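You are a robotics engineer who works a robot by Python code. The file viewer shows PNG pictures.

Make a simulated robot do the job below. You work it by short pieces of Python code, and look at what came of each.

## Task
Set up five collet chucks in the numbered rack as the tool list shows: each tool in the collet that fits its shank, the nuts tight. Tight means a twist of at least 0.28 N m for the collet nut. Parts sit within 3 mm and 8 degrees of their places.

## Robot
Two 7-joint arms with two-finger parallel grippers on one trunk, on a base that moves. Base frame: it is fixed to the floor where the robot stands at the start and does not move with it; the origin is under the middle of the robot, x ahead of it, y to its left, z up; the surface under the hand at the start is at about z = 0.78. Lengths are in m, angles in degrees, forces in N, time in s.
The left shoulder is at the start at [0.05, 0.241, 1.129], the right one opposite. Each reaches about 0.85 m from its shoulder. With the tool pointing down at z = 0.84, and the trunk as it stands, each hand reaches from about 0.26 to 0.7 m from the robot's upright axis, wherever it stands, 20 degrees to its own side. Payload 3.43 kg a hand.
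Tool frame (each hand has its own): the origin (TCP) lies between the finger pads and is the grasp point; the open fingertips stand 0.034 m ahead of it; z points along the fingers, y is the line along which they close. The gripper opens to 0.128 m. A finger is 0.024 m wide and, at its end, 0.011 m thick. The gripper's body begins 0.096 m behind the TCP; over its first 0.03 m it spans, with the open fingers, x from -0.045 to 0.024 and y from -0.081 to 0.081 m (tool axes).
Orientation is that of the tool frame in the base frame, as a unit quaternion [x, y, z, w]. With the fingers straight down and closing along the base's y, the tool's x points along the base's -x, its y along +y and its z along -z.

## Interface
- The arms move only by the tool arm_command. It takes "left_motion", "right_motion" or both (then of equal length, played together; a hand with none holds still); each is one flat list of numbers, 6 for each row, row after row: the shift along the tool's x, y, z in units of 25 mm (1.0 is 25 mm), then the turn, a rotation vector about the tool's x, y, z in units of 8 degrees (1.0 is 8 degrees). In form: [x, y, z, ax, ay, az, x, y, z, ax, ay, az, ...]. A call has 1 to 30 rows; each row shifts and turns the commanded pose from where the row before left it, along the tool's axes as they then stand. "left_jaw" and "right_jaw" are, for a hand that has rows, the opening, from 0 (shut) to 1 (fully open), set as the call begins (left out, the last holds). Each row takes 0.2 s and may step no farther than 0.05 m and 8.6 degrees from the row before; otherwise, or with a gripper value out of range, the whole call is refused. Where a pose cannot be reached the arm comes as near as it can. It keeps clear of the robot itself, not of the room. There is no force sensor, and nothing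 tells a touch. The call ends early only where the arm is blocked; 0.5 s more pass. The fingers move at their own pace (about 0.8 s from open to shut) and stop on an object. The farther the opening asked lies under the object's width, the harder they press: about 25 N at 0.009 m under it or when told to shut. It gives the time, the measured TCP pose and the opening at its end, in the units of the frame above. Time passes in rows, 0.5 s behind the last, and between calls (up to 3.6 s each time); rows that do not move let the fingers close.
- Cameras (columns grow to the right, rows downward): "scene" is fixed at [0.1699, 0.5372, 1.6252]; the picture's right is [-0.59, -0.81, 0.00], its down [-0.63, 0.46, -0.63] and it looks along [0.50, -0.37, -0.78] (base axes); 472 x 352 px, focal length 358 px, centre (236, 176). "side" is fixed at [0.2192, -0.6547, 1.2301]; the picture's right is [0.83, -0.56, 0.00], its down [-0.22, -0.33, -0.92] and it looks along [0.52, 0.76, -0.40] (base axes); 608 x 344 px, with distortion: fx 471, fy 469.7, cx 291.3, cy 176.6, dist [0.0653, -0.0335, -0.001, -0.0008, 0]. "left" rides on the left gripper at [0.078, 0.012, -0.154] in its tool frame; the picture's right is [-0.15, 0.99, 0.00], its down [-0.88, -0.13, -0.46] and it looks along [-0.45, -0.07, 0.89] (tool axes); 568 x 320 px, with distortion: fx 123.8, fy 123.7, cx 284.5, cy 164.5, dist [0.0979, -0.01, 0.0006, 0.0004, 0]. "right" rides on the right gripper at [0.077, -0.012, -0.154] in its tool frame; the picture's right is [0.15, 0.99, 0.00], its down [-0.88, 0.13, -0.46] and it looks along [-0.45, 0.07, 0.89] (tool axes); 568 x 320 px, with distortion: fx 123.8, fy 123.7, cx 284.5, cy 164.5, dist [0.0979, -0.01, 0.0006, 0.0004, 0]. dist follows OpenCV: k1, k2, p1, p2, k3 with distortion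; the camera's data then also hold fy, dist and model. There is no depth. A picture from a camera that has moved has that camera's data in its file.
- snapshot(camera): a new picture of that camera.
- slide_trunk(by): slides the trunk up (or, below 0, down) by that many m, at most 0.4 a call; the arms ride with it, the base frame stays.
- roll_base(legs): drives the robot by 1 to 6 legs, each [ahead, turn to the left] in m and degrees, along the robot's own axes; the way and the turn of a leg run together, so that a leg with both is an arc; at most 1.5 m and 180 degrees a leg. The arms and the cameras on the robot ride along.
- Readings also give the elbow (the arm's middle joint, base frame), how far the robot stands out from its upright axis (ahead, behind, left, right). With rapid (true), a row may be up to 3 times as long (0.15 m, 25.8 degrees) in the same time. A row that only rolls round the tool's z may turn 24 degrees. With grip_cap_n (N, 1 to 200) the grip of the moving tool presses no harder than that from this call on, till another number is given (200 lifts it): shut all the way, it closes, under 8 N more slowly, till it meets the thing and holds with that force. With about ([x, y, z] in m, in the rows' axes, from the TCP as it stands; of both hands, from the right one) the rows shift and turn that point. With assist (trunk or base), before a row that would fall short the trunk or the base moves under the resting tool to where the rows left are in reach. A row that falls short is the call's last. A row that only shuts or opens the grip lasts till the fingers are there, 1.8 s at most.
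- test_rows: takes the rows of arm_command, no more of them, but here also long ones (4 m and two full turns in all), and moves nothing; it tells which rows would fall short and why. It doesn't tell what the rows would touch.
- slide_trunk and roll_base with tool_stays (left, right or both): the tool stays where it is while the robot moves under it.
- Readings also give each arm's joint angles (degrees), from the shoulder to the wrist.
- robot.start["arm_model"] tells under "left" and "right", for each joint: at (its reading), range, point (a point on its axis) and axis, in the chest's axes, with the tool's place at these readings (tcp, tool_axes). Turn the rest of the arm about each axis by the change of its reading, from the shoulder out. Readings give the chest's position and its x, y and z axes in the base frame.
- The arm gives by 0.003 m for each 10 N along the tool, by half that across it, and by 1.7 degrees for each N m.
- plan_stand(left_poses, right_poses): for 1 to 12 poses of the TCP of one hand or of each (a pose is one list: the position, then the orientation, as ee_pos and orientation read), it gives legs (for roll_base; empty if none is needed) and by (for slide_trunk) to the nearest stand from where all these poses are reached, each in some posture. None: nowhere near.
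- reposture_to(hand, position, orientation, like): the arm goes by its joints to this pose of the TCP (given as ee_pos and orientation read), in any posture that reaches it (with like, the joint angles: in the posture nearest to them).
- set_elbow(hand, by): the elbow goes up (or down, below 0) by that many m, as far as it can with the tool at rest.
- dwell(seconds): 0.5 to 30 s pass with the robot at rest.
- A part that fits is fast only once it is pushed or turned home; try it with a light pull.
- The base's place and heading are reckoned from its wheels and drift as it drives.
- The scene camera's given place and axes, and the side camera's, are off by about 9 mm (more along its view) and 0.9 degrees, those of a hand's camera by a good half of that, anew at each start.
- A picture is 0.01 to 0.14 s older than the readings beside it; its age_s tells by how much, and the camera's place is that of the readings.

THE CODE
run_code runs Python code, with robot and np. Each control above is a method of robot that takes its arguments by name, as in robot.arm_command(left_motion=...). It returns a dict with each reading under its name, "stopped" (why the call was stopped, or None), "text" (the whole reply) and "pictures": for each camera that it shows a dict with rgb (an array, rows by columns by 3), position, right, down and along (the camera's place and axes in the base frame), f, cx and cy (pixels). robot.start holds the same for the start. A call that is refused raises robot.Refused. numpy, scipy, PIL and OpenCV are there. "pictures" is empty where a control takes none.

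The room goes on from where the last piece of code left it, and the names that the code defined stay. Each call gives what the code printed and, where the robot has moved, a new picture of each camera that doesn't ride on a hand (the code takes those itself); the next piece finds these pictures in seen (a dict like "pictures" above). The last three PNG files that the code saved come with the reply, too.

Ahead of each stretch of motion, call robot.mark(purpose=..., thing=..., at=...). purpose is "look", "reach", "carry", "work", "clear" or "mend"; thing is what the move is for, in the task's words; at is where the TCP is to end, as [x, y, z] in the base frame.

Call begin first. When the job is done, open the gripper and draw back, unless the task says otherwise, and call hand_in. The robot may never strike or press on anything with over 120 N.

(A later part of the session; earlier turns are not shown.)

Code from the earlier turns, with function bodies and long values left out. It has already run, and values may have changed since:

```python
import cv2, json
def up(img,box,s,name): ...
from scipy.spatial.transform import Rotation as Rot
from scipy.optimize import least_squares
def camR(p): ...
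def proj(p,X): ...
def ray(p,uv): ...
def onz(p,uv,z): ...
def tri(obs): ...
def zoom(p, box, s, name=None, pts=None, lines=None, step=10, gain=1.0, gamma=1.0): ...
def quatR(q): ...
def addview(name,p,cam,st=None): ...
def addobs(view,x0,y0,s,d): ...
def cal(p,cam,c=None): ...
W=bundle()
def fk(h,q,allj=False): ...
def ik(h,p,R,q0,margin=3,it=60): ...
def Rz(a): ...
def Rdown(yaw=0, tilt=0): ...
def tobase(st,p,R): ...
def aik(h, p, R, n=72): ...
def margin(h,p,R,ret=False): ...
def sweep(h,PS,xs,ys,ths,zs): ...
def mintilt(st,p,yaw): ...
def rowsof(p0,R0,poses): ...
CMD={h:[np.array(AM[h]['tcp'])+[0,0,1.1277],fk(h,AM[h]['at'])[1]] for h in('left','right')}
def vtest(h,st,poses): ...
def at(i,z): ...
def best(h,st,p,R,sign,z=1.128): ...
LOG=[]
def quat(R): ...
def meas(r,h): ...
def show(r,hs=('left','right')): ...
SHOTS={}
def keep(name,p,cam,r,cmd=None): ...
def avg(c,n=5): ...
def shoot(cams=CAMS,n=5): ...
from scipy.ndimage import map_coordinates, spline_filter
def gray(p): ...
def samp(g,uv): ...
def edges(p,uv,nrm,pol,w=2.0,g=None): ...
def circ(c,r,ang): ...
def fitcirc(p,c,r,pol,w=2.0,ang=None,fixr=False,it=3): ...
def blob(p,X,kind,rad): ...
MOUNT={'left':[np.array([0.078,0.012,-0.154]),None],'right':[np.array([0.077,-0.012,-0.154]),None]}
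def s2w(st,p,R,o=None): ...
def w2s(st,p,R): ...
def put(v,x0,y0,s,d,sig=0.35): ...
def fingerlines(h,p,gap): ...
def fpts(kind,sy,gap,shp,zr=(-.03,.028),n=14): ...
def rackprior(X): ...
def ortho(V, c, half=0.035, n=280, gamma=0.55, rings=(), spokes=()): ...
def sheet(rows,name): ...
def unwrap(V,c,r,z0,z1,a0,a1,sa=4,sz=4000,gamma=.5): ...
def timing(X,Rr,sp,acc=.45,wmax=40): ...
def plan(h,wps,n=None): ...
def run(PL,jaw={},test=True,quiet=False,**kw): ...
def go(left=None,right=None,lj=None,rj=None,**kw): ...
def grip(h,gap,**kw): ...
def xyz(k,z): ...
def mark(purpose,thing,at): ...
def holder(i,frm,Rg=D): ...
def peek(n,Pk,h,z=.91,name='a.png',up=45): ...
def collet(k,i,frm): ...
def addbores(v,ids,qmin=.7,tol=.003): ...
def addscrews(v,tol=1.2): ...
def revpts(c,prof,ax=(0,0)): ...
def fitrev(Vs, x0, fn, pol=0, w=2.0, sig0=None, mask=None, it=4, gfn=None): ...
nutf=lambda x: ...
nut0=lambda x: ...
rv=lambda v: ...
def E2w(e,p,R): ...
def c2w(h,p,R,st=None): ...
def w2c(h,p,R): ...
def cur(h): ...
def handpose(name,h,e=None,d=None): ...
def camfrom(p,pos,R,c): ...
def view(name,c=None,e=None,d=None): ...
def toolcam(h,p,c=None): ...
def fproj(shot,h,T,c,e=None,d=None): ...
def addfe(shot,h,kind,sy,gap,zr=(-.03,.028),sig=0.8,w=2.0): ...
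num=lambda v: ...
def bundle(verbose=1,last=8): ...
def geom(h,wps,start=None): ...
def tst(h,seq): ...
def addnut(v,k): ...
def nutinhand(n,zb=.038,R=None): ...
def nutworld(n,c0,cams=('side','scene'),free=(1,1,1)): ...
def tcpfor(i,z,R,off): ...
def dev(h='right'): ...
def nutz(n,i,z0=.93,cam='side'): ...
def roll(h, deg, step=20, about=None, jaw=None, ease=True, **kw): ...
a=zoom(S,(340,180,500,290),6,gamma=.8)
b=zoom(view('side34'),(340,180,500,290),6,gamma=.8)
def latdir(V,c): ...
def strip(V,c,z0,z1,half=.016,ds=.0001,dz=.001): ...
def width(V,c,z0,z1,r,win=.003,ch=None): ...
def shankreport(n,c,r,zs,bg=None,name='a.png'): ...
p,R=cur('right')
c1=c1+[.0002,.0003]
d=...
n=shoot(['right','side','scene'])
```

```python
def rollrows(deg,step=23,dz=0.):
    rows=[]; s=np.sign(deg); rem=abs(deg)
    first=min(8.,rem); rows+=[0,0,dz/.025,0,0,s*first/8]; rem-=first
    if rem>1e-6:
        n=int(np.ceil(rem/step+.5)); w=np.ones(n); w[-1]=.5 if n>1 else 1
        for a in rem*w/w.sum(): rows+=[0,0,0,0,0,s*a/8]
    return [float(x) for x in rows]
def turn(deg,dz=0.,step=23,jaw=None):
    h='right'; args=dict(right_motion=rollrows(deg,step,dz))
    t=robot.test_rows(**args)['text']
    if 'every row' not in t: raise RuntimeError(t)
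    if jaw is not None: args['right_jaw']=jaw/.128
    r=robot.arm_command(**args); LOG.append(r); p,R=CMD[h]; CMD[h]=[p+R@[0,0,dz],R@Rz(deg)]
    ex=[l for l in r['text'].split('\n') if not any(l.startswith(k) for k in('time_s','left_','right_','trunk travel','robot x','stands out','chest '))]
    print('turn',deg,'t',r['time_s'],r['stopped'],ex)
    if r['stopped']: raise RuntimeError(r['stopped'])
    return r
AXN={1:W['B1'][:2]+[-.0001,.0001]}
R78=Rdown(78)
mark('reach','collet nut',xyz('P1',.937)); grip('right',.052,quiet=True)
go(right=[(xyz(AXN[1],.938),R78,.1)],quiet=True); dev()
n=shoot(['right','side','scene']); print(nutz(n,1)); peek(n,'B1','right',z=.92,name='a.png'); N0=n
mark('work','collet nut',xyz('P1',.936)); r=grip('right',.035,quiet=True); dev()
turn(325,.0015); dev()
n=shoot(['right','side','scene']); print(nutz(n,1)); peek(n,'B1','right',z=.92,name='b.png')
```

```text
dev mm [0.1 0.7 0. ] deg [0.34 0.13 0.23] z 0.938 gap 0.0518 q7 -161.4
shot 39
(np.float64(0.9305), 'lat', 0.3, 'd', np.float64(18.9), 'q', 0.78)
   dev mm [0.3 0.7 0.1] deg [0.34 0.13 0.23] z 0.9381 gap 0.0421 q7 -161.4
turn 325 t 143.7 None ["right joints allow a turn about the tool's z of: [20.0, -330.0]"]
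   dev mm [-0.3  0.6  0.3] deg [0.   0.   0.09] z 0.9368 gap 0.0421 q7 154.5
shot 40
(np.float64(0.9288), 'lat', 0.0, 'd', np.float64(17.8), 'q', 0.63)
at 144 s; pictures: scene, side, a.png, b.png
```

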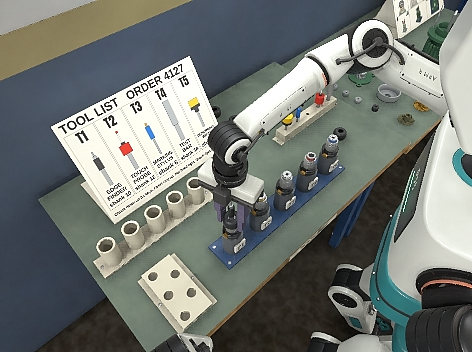

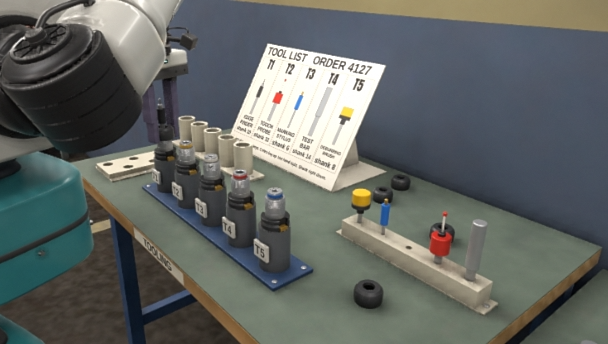

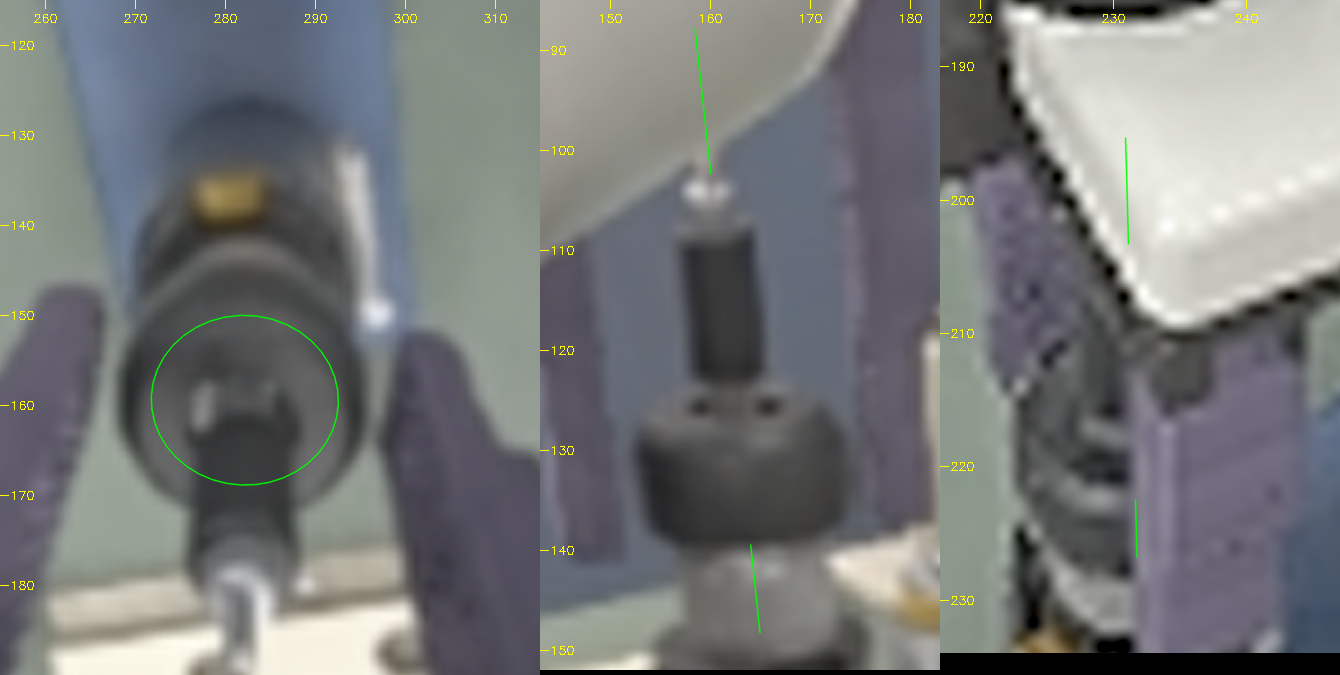

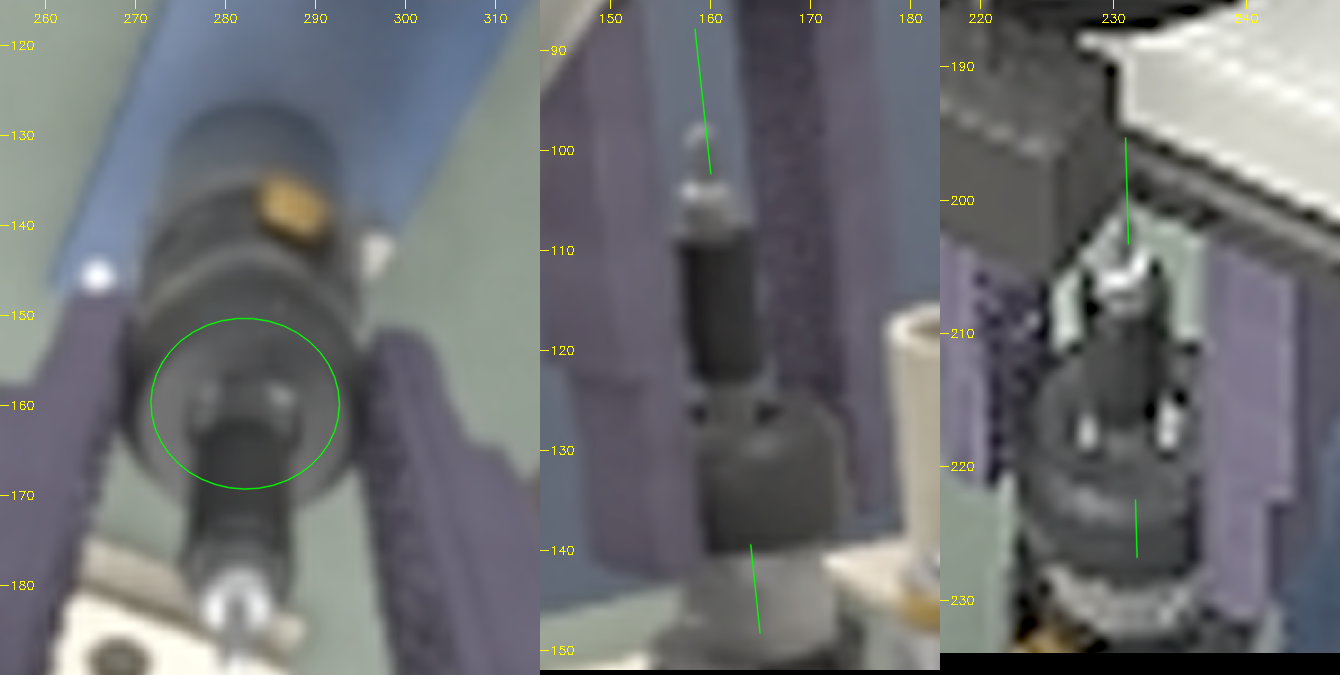

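```python
def nutbottom(n,i,cam='side',z0=.903,lat=(-.003,.005)):
    V=view(cam+str(n)); c=W['B%d'%i]; l=latdir(V,c); f=np.array([-l[1],l[0],0]); z=np.arange(z0-.009,z0+.009,.00005); o=[]
    for s in np.linspace(*lat,9):
        X=np.r_[c[:2],0]+s*l-np.sqrt(.020**2-s*s)*f+z[:,None]*[0,0,1.]; o.append(samp(gray(V),proj(V,X)))
    g=-np.gradient(np.mean(o,0)); m=g>.6*g.max(); j=g.argmax(); m&=np.abs(z-z[j])<.003
    return round(float((z[m]*(g[m]-.6*g.max())).sum()/(g[m]-.6*g.max()).sum())*1000,2)
print([(k,nutbottom(k,1)) for k in(31,32,34,36,39,40)])
def stroke(i,deg=325,back=325,dz=.0015,g=.035):
    grip('right',.052,quiet=True); turn(-back,0,24); d0=dev()
    grip('right',g,quiet=True); turn(deg,dz); d=dev()
    n=shoot(['right','side','scene']); print('nut bottom',nutbottom(n,i)); return n
n=stroke(1); peek(n,'B1','right',z=.92,name='a.png')
```

```text
[(31, 906.24), (32, 906.25), (34, 905.41), (36, 905.39), (39, 905.4), (40, 904.17)]
turn -325 t 147.9 None ["right joints allow a turn about the tool's z of: [340.0, -10.0]"]
   dev mm [-0.   0.1 -0.7] deg [-0.07  0.09  0.23] z 0.9358 gap 0.052 q7 -160.9
turn 325 t 152.3 None ["right joints allow a turn about the tool's z of: [20.0, -330.0]"]
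   dev mm [ 0.3  0.4 -0.5] deg [ 0.06  0.1  -0.07] z 0.9345 gap 0.0412 q7 155.3
shot 41
nut bottom 903.13
at 152 s; pictures: scene, side, a.png
```

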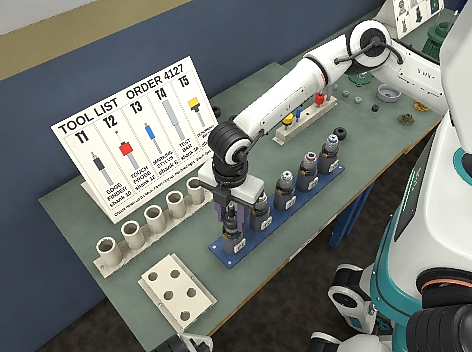

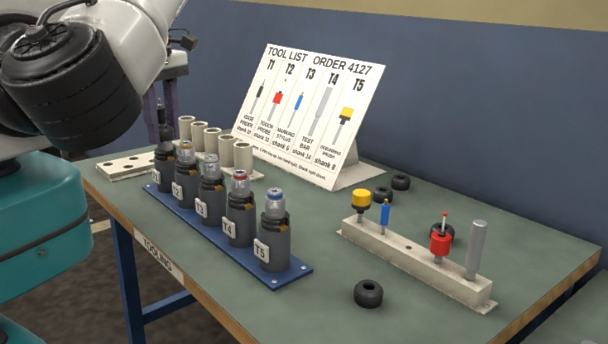

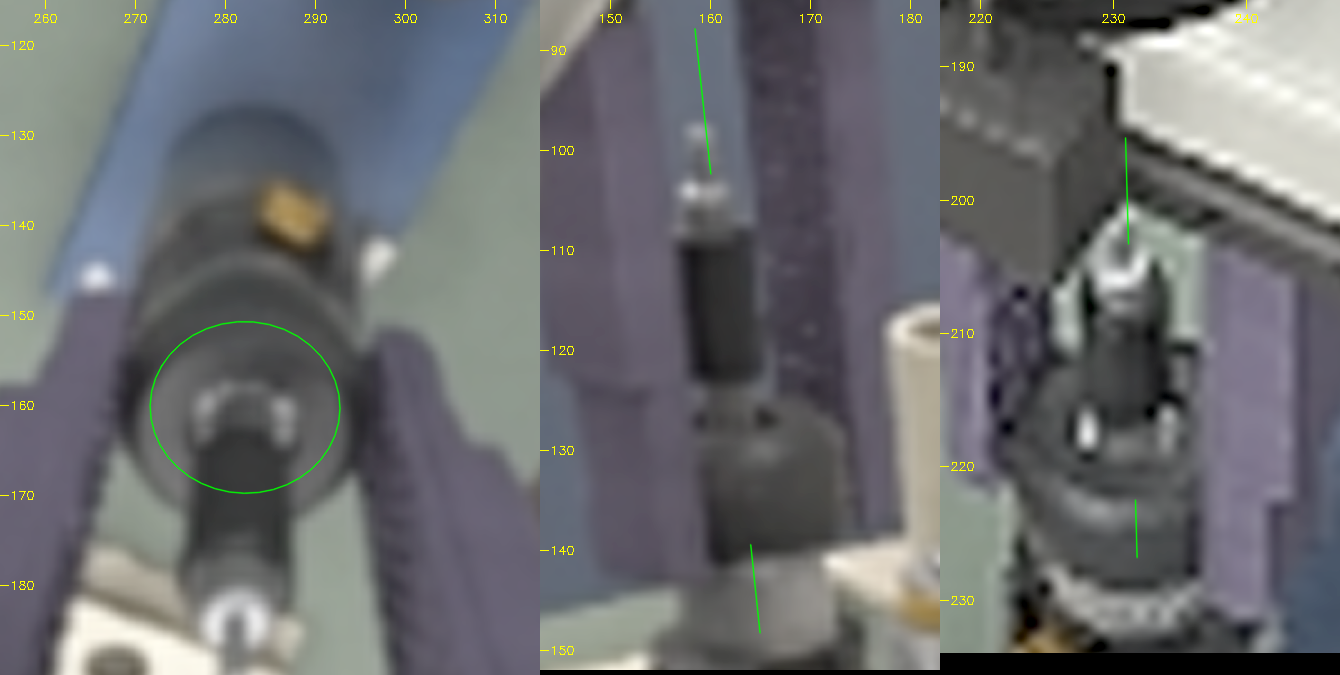

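```python
def handshift(n0,n1,zpl=.785):
    # pose of the right hand in shot n1 against shot n0, from the static background
    V0=view('right%d'%n0,d=np.zeros(6)); p1=SHOTS['right%d'%n1]['p']
    g0=cv2.GaussianBlur(V0['rgb'].astype(np.float32)@np.float32([.3,.55,.15]),(0,0),.8); g1=cv2.GaussianBlur(p1['rgb'].astype(np.float32)@np.float32([.3,.55,.15]),(0,0),.8)
    gy,gx=np.gradient(g0); yy,xx=np.mgrid[:320,:568]; mag=np.hypot(gx,gy)
    m=(yy<140)&(yy>8)&(xx>50)&(xx<520)&(mag>3)|((yy<185)&(yy>=140)&((xx<225)|(xx>345))&(xx>50)&(xx<520)&(mag>3))
    uv=np.c_[xx[m],yy[m]].astype(float); X=onz(V0,uv,zpl); u=(X[:,0]-.434+.1*X[:,1]); ok=(u>-.005)&(u<.6)&(ray(V0,uv)[:,2]<-.15); X=X[ok]; I0=g0[m][ok]
    def f(x): V=view('right%d'%n0,d=x[:6]*np.r_[[1e-3]*3,[np.pi/180]*3]); q=proj(V,X); return np.r_[map_coordinates(g1,[q[:,1],q[:,0]],order=1,mode='nearest')*(1+x[6])+x[7]-I0,x[3:5]*20]
    s=least_squares(f,np.zeros(8),loss='cauchy',f_scale=3,diff_step=None,x_scale=[1,1,1,.2,.2,.2,.02,2],jac=lambda x:np.stack([(f(x+.01*e)-f(x-.01*e))/.02 for e in np.eye(8)],1))
    print('   shift mm',s.x[:3].round(2),'deg',s.x[3:6].round(2),'n',len(X),'res',np.median(np.abs(s.fun)).round(2)); return s.x[:6]
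handshift(40,41)
grip('right',.052,quiet=True); dev(); n=shoot(['right','side']); handshift(41,n); print(nutbottom(n,1))
```

```text
shift mm [ 0.78 -0.73 -2.01] deg [-0.09  0.13  0.13] n 22243 res 2.16
   dev mm [-1.1  1.2 -0.8] deg [ 0.06  0.1  -0.07] z 0.9342 gap 0.0522 q7 155.3
shot 42
   shift mm [-0.23  0.67  0.22] deg [ 0.02  0.01 -0.21] n 22588 res 1.48
902.82
at 153 s; pictures: scene, side
```

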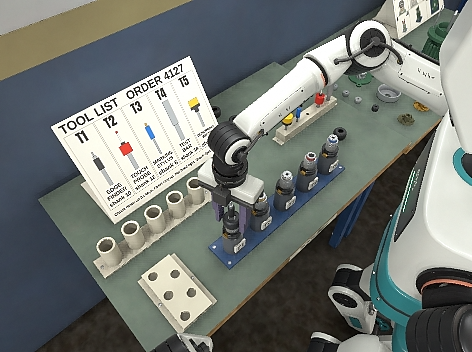

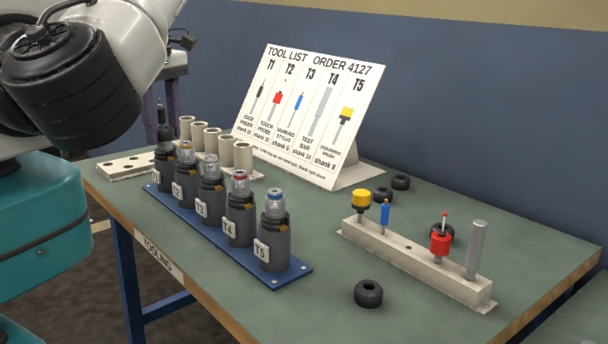

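```python
def stroke(i,deg=325,back=325,dz=.0015,g=.035,rel=True):
    if back: turn(-back,0,24)
    grip('right',g,quiet=True); turn(deg,dz); d=dev()
    n=shoot(['right','side']); print('nut bottom',nutbottom(n,i))
    if rel:
        grip('right',.052,quiet=True); m=shoot(['right','side','scene']); x=handshift(n,m); print('twist ~%.2f Nm, nut bottom'%(-x[5]/1.7),nutbottom(m,i)); return m
    return n
n=stroke(1); peek(n,'B1','right',z=.92,name='a.png')
```

```text
turn -325 t 156.5 None ["right joints allow a turn about the tool's z of: [340.0, -10.0]"]
turn 325 t 160.9 None ["right joints allow a turn about the tool's z of: [20.0, -330.0]"]
   dev mm [-1.   0.8 -0.9] deg [0.   0.   0.09] z 0.9326 gap 0.0417 q7 155.6
shot 43
nut bottom 901.79
shot 44
   shift mm [ 0.06 -0.09  0.13] deg [-0.01  0.02 -0.12] n 22369 res 1.43
twist ~0.07 Nm, nut bottom 901.79
at 162 s; pictures: scene, side, a.png
```

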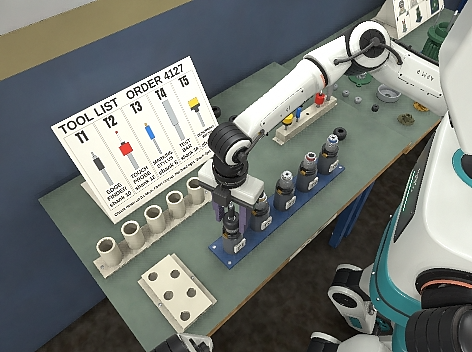

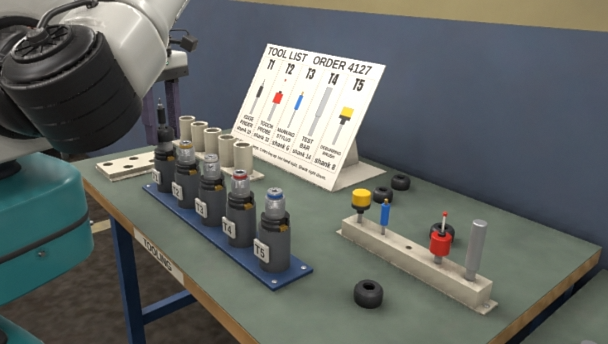

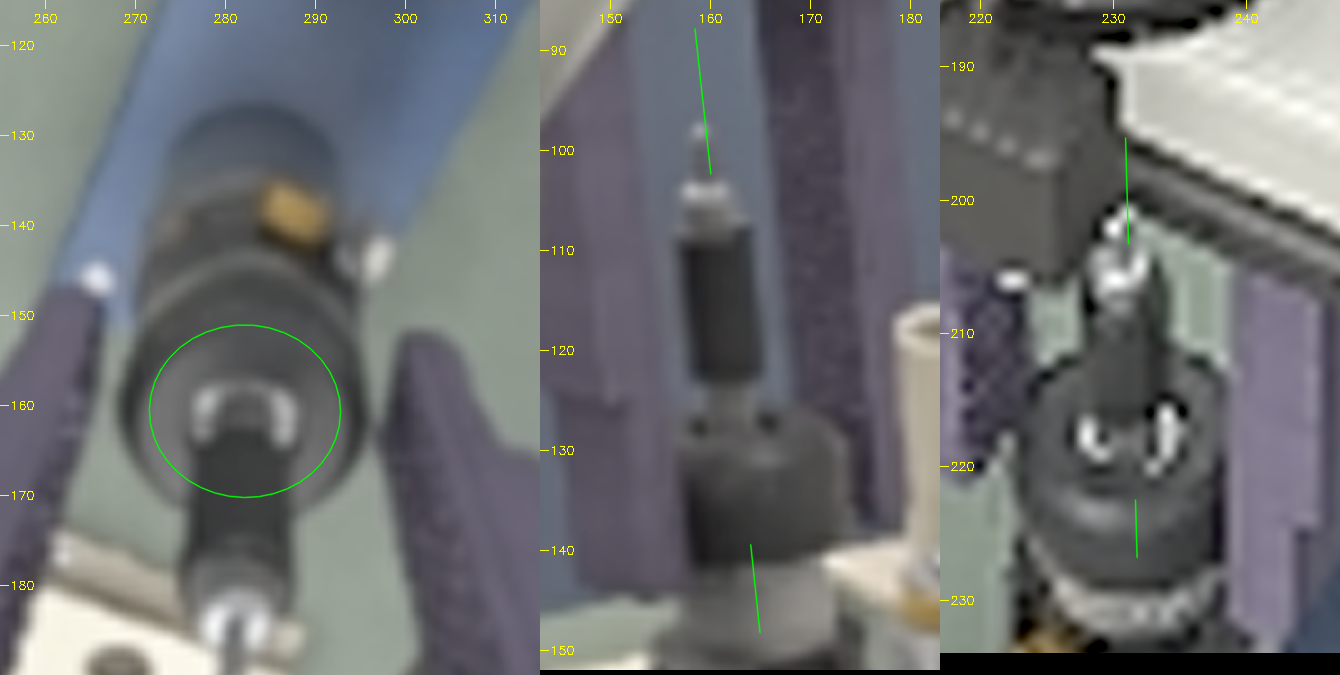

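```python
turn(-325,0,24); n0=shoot(['right','side']); print(nutbottom(n0,1)); dev()
grip('right',.035,quiet=True); dev(); turn(180,.0005); dev()
n=shoot(['right','side','scene']); print('nut bottom',nutbottom(n,1)); peek(n0,'B1','right',z=.92,name='a.png') if 'scene%d'%n0 in SHOTS else None
peek(n,'B1','right',z=.92,name='b.png')
```

```text
turn -325 t 165.1 None ["right joints allow a turn about the tool's z of: [340.0, -10.0]"]
shot 45
901.72
   dev mm [-1.2  0.4 -0.9] deg [ 0.16 -0.02  0.23] z 0.9326 gap 0.0517 q7 -160.5
   dev mm [-0.9  0.4 -0.9] deg [ 0.07 -0.09  0.23] z 0.9326 gap 0.0418 q7 -160.5
turn 180 t 168.0 None ["right joints allow a turn about the tool's z of: [160.0, -190.0]"]
   dev mm [-0.9  0.3  0.3] deg [-0.07  0.09 -0.09] z 0.9333 gap 0.0418 q7 17.3
shot 46
nut bottom 900.12
at 168 s; pictures: scene, side, b.png
```

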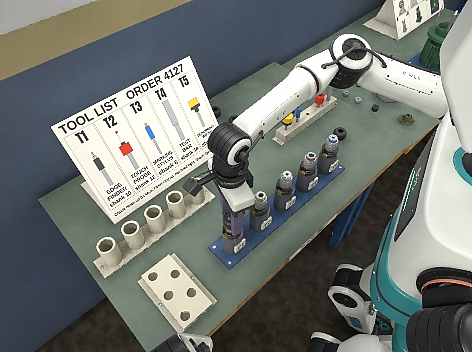

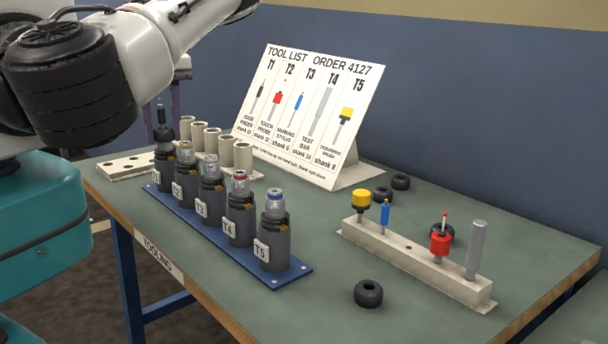

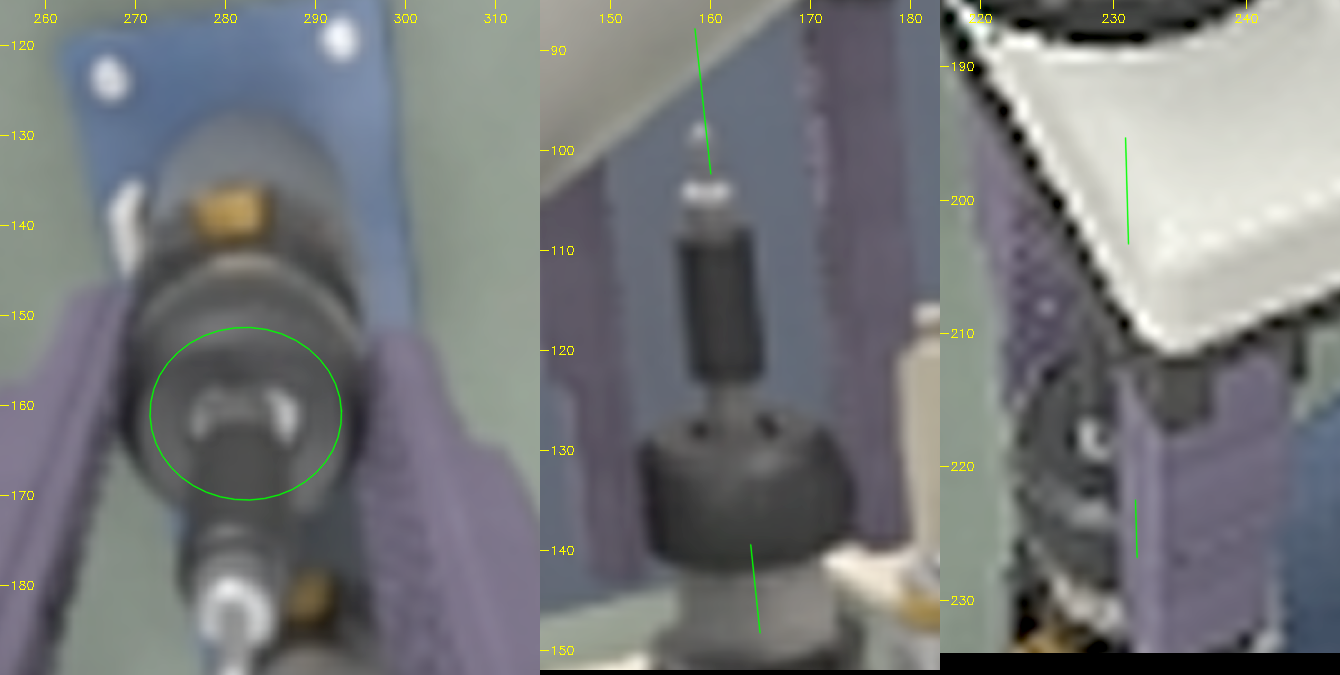

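```python
turn(145,.0005); dev()
n=shoot(['right','side']); print('nut bottom',nutbottom(n,1))
if abs(dev()[1][2])<.45:
    grip('right',.052,quiet=True); m=shoot(['right','side','scene']); x=handshift(n,m); print('twist ~%.2f Nm, nut bottom'%(-x[5]/1.7),nutbottom(m,1)); peek(m,'B1','right',z=.92,name='a.png')
```

```text
turn 145 t 170.2 None ["right joints allow a turn about the tool's z of: [20.0, -330.0]"]
   dev mm [-1.1  0.3  0.4] deg [ 0.22  0.13 -0.07] z 0.9329 gap 0.0412 q7 156.3
shot 47
nut bottom 899.99
   dev mm [-1.1  0.3  0.4] deg [ 0.22  0.13 -0.07] z 0.9329 gap 0.0412 q7 156.3
shot 48
   shift mm [-0.08 -0.02 -0.01] deg [-0.01  0.02 -0.  ] n 22326 res 1.09
twist ~0.00 Nm, nut bottom 900.02
at 171 s; pictures: scene, side, a.png
```

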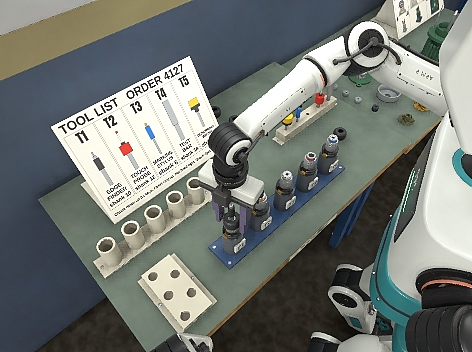

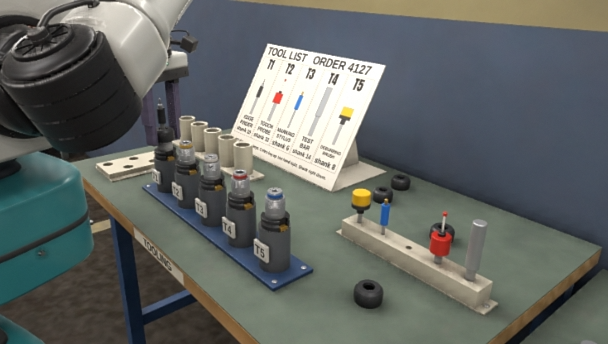

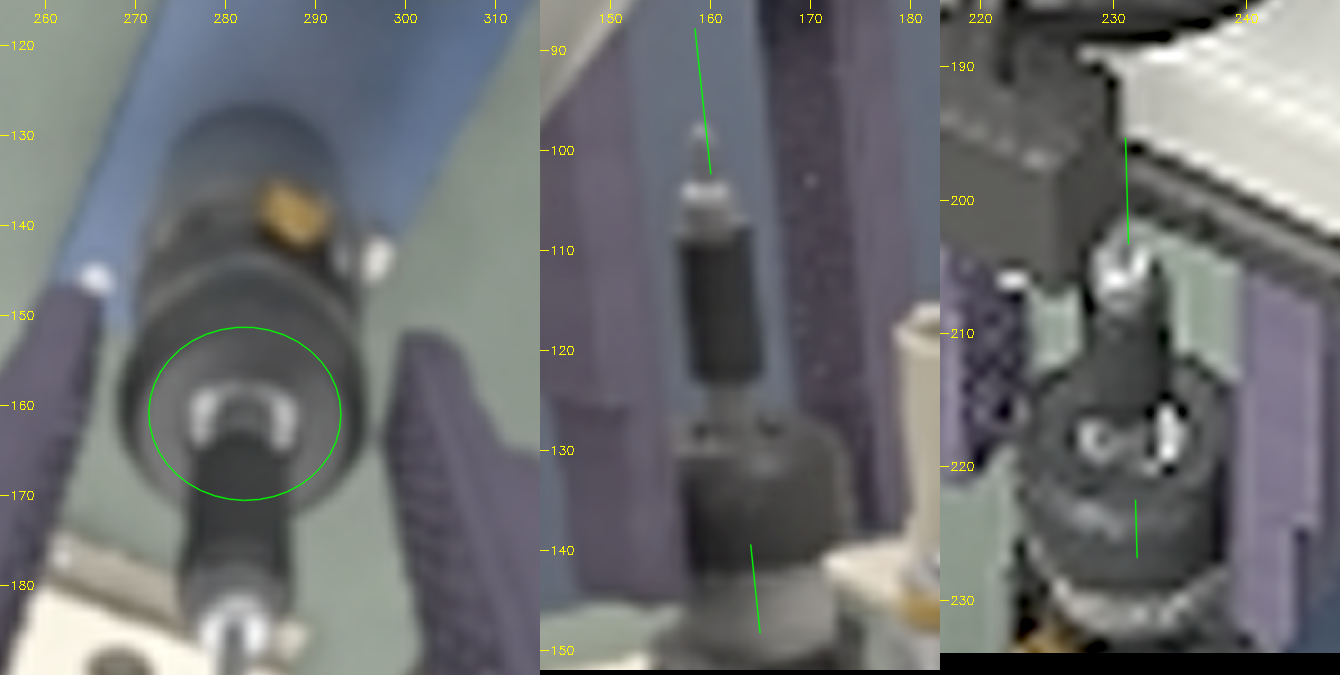

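```python
n=stroke(1); peek(n,'B1','right',z=.92,name='a.png')
ims=[]
for k in(31,36,39,40,42,44,45,46,48,n):
    im,s,z,l=strip(view('side%d'%k),W['B1'],.875,.945,.024,.0002,.0002); ims.append(np.clip(255*(np.clip(im,0,255)/255)**.6,0,255).astype(np.uint8))
    for zz in np.arange(.88,.945,.01): ims[-1][int((.945-zz)/.0002),::6]=(255,255,0)
sheet([ims[:5],ims[5:]],'b.png')
```

```text
turn -325 t 174.9 None ["right joints allow a turn about the tool's z of: [340.0, -10.0]"]
turn 325 t 179.7 None ["right joints allow a turn about the tool's z of: [20.0, -330.0]"]
   dev mm [-1.5 -0.1  0. ] deg [0.16 0.03 0.34] z 0.931 gap 0.0425 q7 156.3
shot 49
nut bottom 900.09
shot 50
   shift mm [ 0.13 -0.23  0.07] deg [-0.01  0.05 -0.33] n 22365 res 2.06
twist ~0.19 Nm, nut bottom 900.07
at 181 s; pictures: scene, side, a.png, b.png
```

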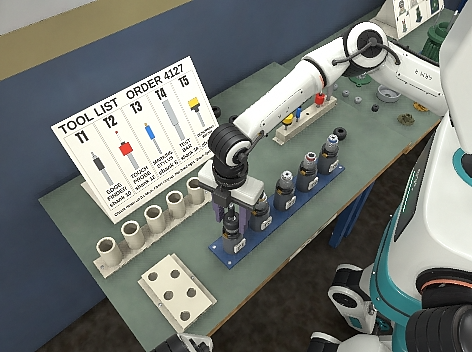

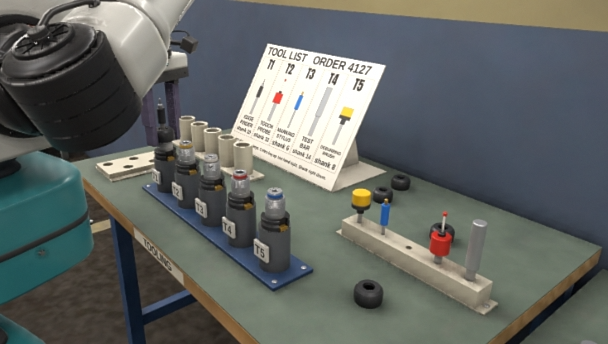

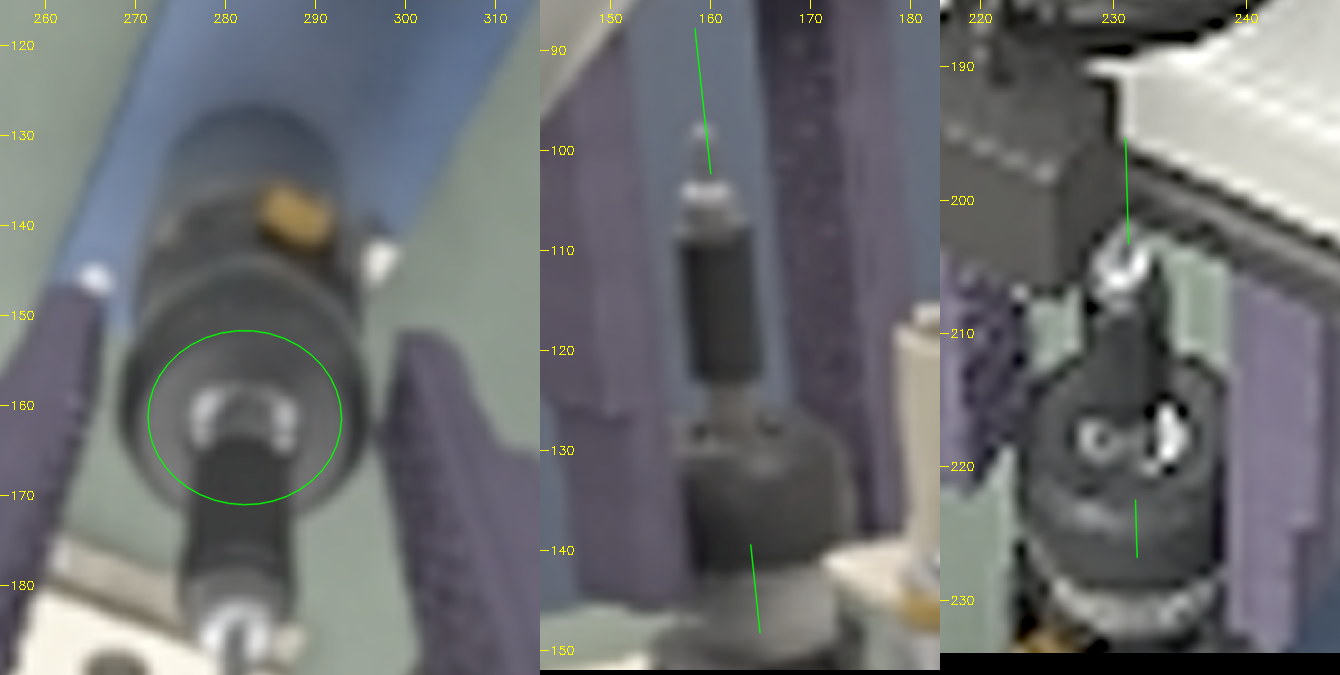

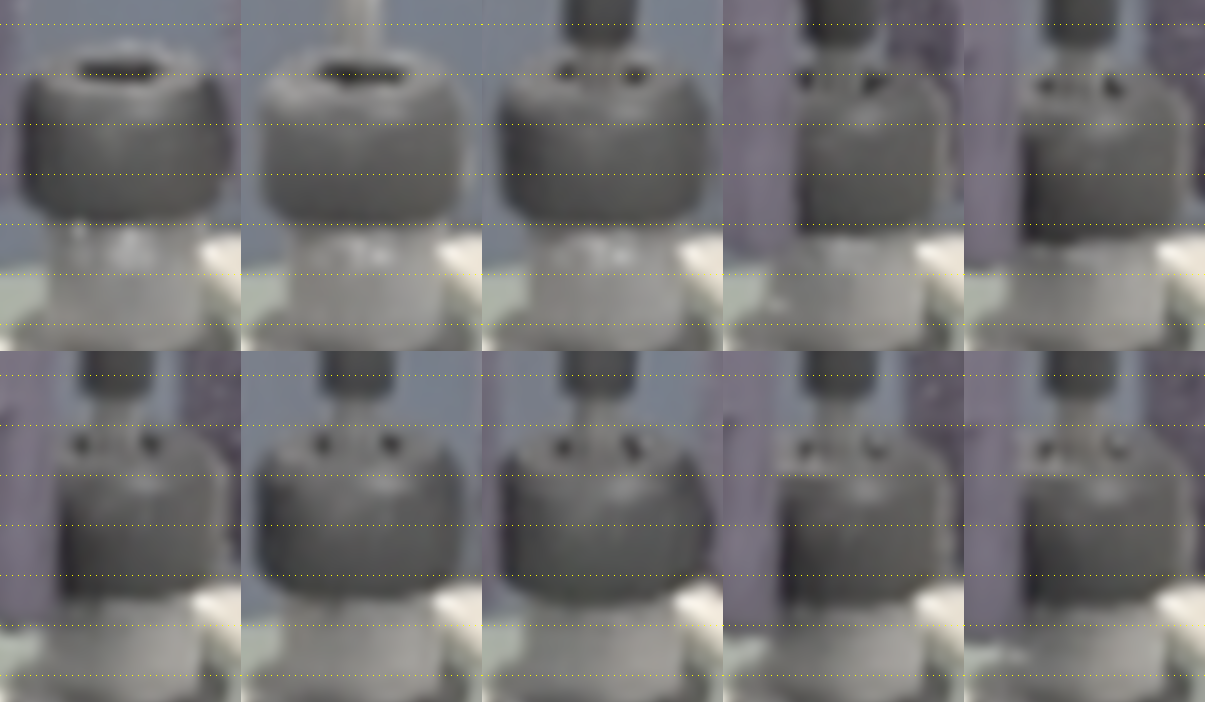

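```python
def nutwrap(cam,n,i,zb,a0,a1,r=.021):
    V=view(cam+str(n)); c=W['B%d'%i]; a=np.radians(np.arange(a0,a1,.5)); s=np.arange(.034,0,-.0002); A_,S_=np.meshgrid(a,s)
    rr=np.where(S_<.020,r,r-(S_-.020)*.8); zz=zb+np.where(S_<.020,S_,np.minimum(.020+(S_-.020)*.75,.025))
    return samp(gray(V),proj(V,np.stack([c[0]+rr*np.cos(A_),c[1]+rr*np.sin(A_),zz],-1)))
rows=[]
for cam,a0,a1 in(('side',190,320),('scene',80,210),('right',220,350)):
    ims=[nutwrap(cam,k,1,zb,a0,a1) for k,zb in((42,.9028),(44,.9014),(48,.900),(50,.900))]
    ims=[np.clip(128+4*(i-np.median(i)),0,255) for i in ims]+[np.clip(128+8*(ims[3]-ims[2]),0,255)]
    rows.append([np.repeat(i.astype(np.uint8)[...,None],3,2) for i in ims])
sheet(rows,'a.png')
a=zoom(view('right48'),(255,130,310,195),11,gamma=.7,gain=1.5);b=zoom(view('right50'),(255,130,310,195),11,gamma=.7,gain=1.5); sheet([[a,b]],'b.png')
a=zoom(view('side50'),(345,270,392,315),14,gamma=.7,gain=1.8);b=zoom(view('right35'),(365,165,405,220),11,gamma=.7,gain=1.5); sheet([[a,b]],'c.png')
for r in LOG[-14:]: print(r['time_s'],r['right_joint angles'],r['right_finger_gap'],r['right_orientation'])
```

```text
Traceback (most recent call last):
  File "code57", line 8, in <module>
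    ims=[nutwrap(cam,k,1,zb,a0,a1) for k,zb in((42,.9028),(44,.9014),(48,.900),(50,.900))]
         ~~~~~~~^^^^^^^^^^^^^^^^^^
  File "code57", line 3, in nutwrap
    V=view(cam+str(n)); c=W['B%d'%i]; a=np.radians(np.arange(a0,a1,.5)); s=np.arange(.034,0,-.0002); A_,S_=np.meshgrid(a,s)
  File "code37", line 20, in view
    s=SHOTS[name]; h=s['cam']; p=s['p']; c=PR[('cal',h)] if c is None else c; gray(p)
      ~~~~~^^^^^^
KeyError: 'scene42'
at 181 s; pictures: none, as the robot has not moved
```

```python
rows=[]
for cam,a0,a1 in(('side',190,320),('scene',80,210),('right',220,350)):
    ims=[nutwrap(cam,k,1,zb,a0,a1) for k,zb in((41,.9028),(44,.9014),(48,.900),(50,.900))]
    ims=[np.clip(128+4*(i-np.median(i)),0,255) for i in ims]+[np.clip(128+8*(ims[3]-ims[2]),0,255)]
    rows.append([np.repeat(i.astype(np.uint8)[...,None],3,2) for i in ims])
sheet(rows,'a.png')
a=zoom(view('right48'),(255,130,310,195),11,gamma=.7,gain=1.5);b=zoom(view('right50'),(255,130,310,195),11,gamma=.7,gain=1.5); sheet([[a,b]],'b.png')
a=zoom(view('side50'),(345,270,392,315),14,gamma=.7,gain=1.8);b=zoom(view('right35'),(365,165,405,220),11,gamma=.7,gain=1.5); sheet([[a,b]],'c.png')
for r in LOG[-14:]: print(r['time_s'],r['right_joint angles'],r['right_finger_gap'],r['right_orientation'])
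```

```text
153.1 [117.4, -12.7, -122.2, 66.5, -47.7, 70.6, 155.3] 0.0522 [0.833, -0.553, -0.001, 0.0]
156.5 [98.6, -6.5, -94.5, 66.7, -80.0, 88.4, -160.8] 0.0522 [-0.63, 0.776, 0.0, 0.0]
157.3 [98.6, -6.5, -94.5, 66.7, -80.0, 88.3, -160.8] 0.0418 [-0.63, 0.776, 0.001, 0.001]
160.9 [117.3, -12.5, -121.9, 66.8, -48.1, 70.5, 155.6] 0.0417 [0.834, -0.552, 0.0, 0.0]
161.6 [117.3, -12.5, -121.8, 66.7, -48.1, 70.6, 155.6] 0.0517 [0.834, -0.552, 0.0, 0.0]
165.1 [97.8, -6.3, -93.5, 67.0, -81.2, 89.0, -160.5] 0.0517 [-0.63, 0.776, 0.001, 0.001]
165.8 [97.8, -6.3, -93.5, 67.0, -81.2, 89.0, -160.5] 0.0418 [-0.63, 0.776, 0.0, 0.001]
168.0 [105.8, -7.8, -105.3, 66.5, -68.3, 80.9, 17.3] 0.0418 [0.778, 0.628, -0.001, 0.0]
170.2 [116.6, -12.0, -121.0, 67.0, -49.4, 70.8, 156.3] 0.0412 [0.833, -0.553, -0.002, -0.001]
171.4 [116.5, -12.0, -121.0, 67.0, -49.4, 70.8, 156.3] 0.0526 [0.833, -0.553, -0.002, -0.001]
174.9 [98.4, -6.2, -94.2, 67.0, -80.3, 88.4, -160.7] 0.0526 [-0.63, 0.777, 0.002, 0.0]
176.1 [98.4, -6.2, -94.2, 67.0, -80.2, 88.3, -160.7] 0.0418 [-0.63, 0.777, 0.002, 0.0]
179.7 [115.9, -12.0, -120.4, 66.8, -50.4, 71.1, 156.3] 0.0425 [0.835, -0.55, -0.001, -0.001]
180.9 [115.9, -12.0, -120.4, 66.8, -50.4, 71.1, 156.4] 0.0512 [0.834, -0.552, -0.001, 0.0]
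at 181 s; pictures: a.png, b.png, c.png
```

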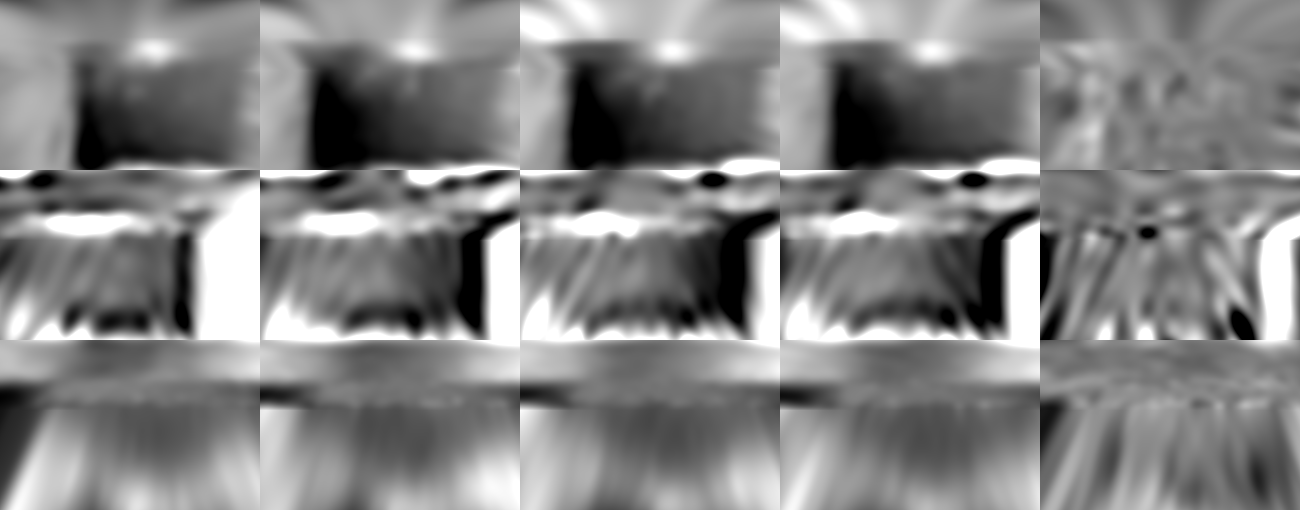

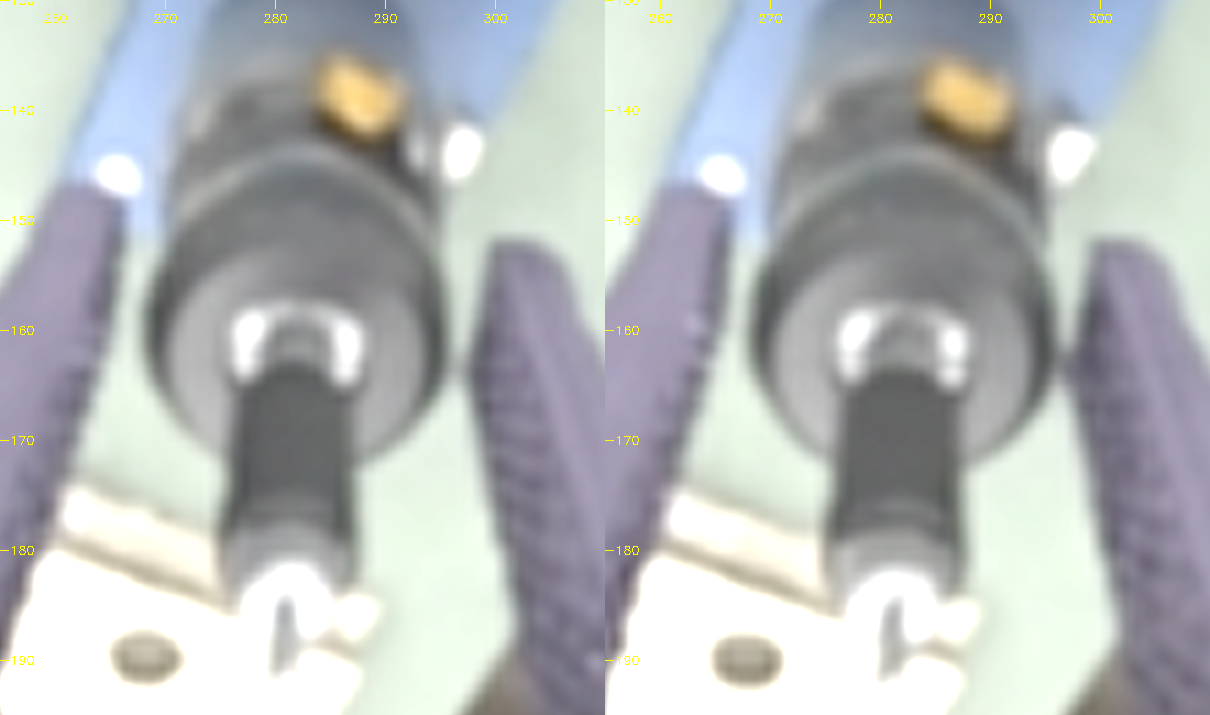

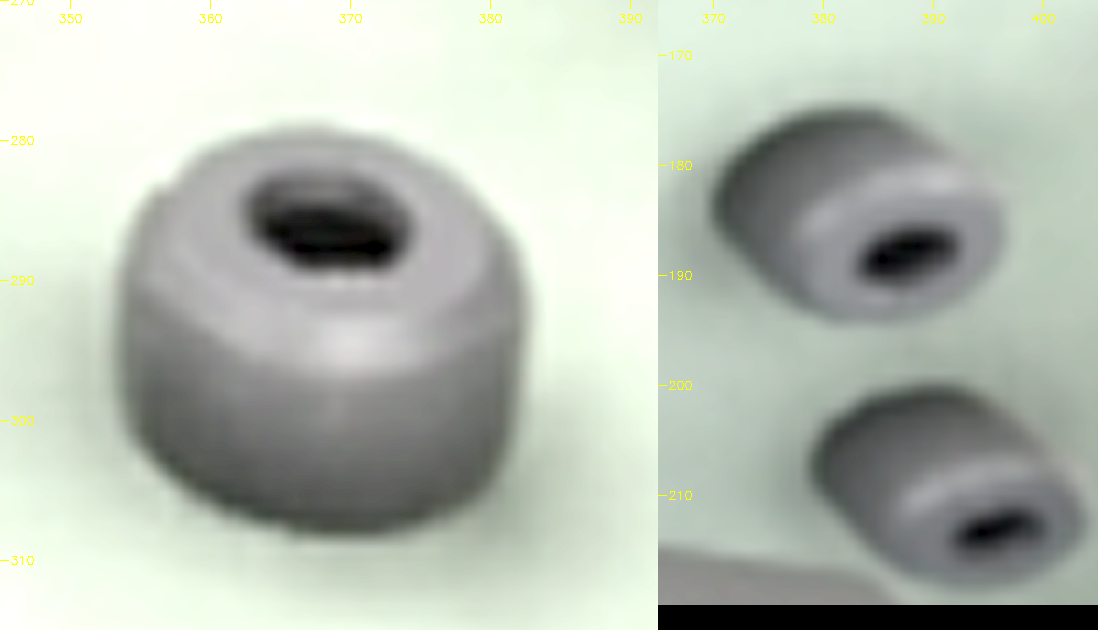

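```python
def yawlag(n0,n1,deg):
    # hand turn between two shots, measured from the background, less the commanded turn
    V0=view('right%d'%n0,d=np.zeros(6)); p1=SHOTS['right%d'%n1]['p']
    g0=cv2.GaussianBlur(V0['rgb'].astype(np.float32)@np.float32([.3,.55,.15]),(0,0),.9); g1=cv2.GaussianBlur(p1['rgb'].astype(np.float32)@np.float32([.3,.55,.15]),(0,0),.9)
    gy,gx=np.gradient(g0); yy,xx=np.mgrid[:320,:568]; mag=np.hypot(gx,gy)
    m=(yy<135)&(yy>15)&(xx>70)&(xx<500)&(mag>3)|((yy<175)&(yy>=135)&((xx<220)|(xx>350))&(xx>70)&(xx<500)&(mag>3))
    uv=np.c_[xx[m],yy[m]].astype(float); X=onz(V0,uv,.785); u=(X[:,0]-.434+.1*X[:,1]); ok=(u>-.005)&(u<.6)&(ray(V0,uv)[:,2]<-.15); X=X[ok]; I0=g0[m][ok]
    def f(x): V=view('right%d'%n1,d=x[:6]*np.r_[[1e-3]*3,[np.pi/180]*3]); q=proj(V,X); return np.r_[map_coordinates(g1,[q[:,1],q[:,0]],order=1,mode='nearest')*(1+x[6])+x[7]-I0,x[3:5]*20]
    s=least_squares(f,np.zeros(8),loss='cauchy',f_scale=3,x_scale=[1,1,1,.2,.2,.2,.02,2],jac=lambda x:np.stack([(f(x+.01*e)-f(x-.01*e))/.02 for e in np.eye(8)],1))
    print('   vs command: mm',s.x[:3].round(2),'deg',s.x[3:6].round(2),'res',np.median(np.abs(s.fun)).round(2)); return s.x[5]
mark('work','collet nut',xyz('P1',.931))
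grip('right',0,quiet=True); dev(); a=shoot(['right'],2); yawlag(50,a,0)
roll('right',3,1.5,ease=False); dev(); b=shoot(['right'],1); yawlag(50,b,3)
roll('right',5,1.7,ease=False); dev(); c=shoot(['right'],1); yawlag(50,c,8)
```

```text
dev mm [-1.5 -0.1  0. ] deg [0.06 0.1  0.09] z 0.931 gap 0.0422 q7 156.4
shot 51
   vs command: mm [-0.01  0.02  0.02] deg [-0. -0.  0.] res 0.62
roll 3 t 182.5 None ["right joints allow a turn about the tool's z of: [10.0, -340.0]"]
   dev mm [-1.5 -0.1  0. ] deg [ 0.09 -0.07  0.45] z 0.931 gap 0.0422 q7 158.9
shot 52
   vs command: mm [-0.05 -0.3   0.15] deg [-0.    0.09  0.43] res 2.75
roll 5 t 183.3 None ["right joints allow a turn about the tool's z of: [10.0, -340.0]"]
   dev mm [-1.4 -0.2  0. ] deg [0.  0.  0.2] z 0.931 gap 0.0414 q7 163.8
shot 53
   vs command: mm [ 1.67 -0.94  2.28] deg [0.04 0.66 0.35] res 4.09
at 183 s; pictures: scene, side
```

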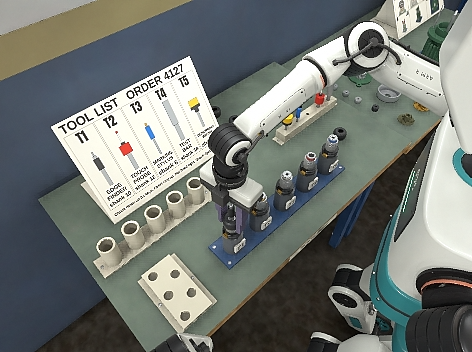

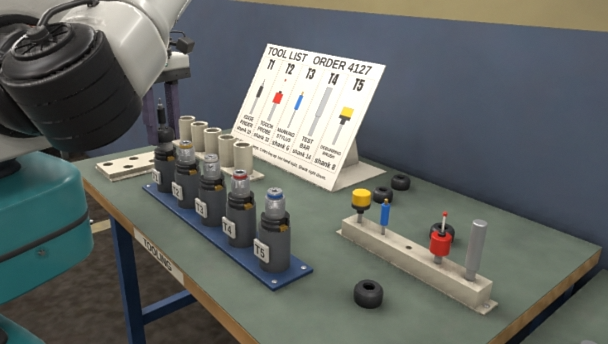

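```python
r=robot.dwell(seconds=1.0); LOG.append(r); dev(); d=shoot(['right','side'],3); handshift(c,d); print(nutbottom(d,1))
for nme in (41,42,43,44,47,48,49,50,51,52,53,54):
    s=SHOTS['right%d'%nme]; p,R=s['cmd']['right']; Rc=camR(s['p'])@MOUNT['right'][1].T
    print(nme,np.round(np.degrees(Rot.from_matrix(Rc@R.T).as_rotvec()),2),s['r']['right_finger_gap'],s['r']['time_s'],s['p']['age_s'])
```

```text
dev mm [-1.4 -0.1  0. ] deg [0.   0.   0.04] z 0.931 gap 0.0412 q7 163.9
shot 54
   shift mm [-0.02  0.07  0.07] deg [-0.02  0.02 -0.16] n 21846 res 1.59
900.06
41 [ 0.08  0.32 -0.11] 0.0412 152.3 0.055
42 [ 0.08  0.18 -0.14] 0.0522 153.1 0.04
43 [ 0.23  0.2  -0.15] 0.0417 160.9 0.045
44 [ 0.22  0.2  -0.17] 0.0517 161.6 0.03
47 [ 0.33  0.24 -0.27] 0.0412 170.2 0.054
48 [ 0.32  0.25 -0.27] 0.0526 171.4 0.024
49 [0.17 0.23 0.16] 0.0425 179.7 0.047
50 [0.16 0.24 0.03] 0.0512 180.9 0.05
51 [0.16 0.24 0.04] 0.0422 181.8 0.053
52 [0.3  0.14 0.33] 0.0422 182.5 0.038
53 [0.29 0.13 0.15] 0.0414 183.3 0.04
54 [0.29 0.11 0.08] 0.0412 184.3 0.043
at 184 s; pictures: scene, side
```

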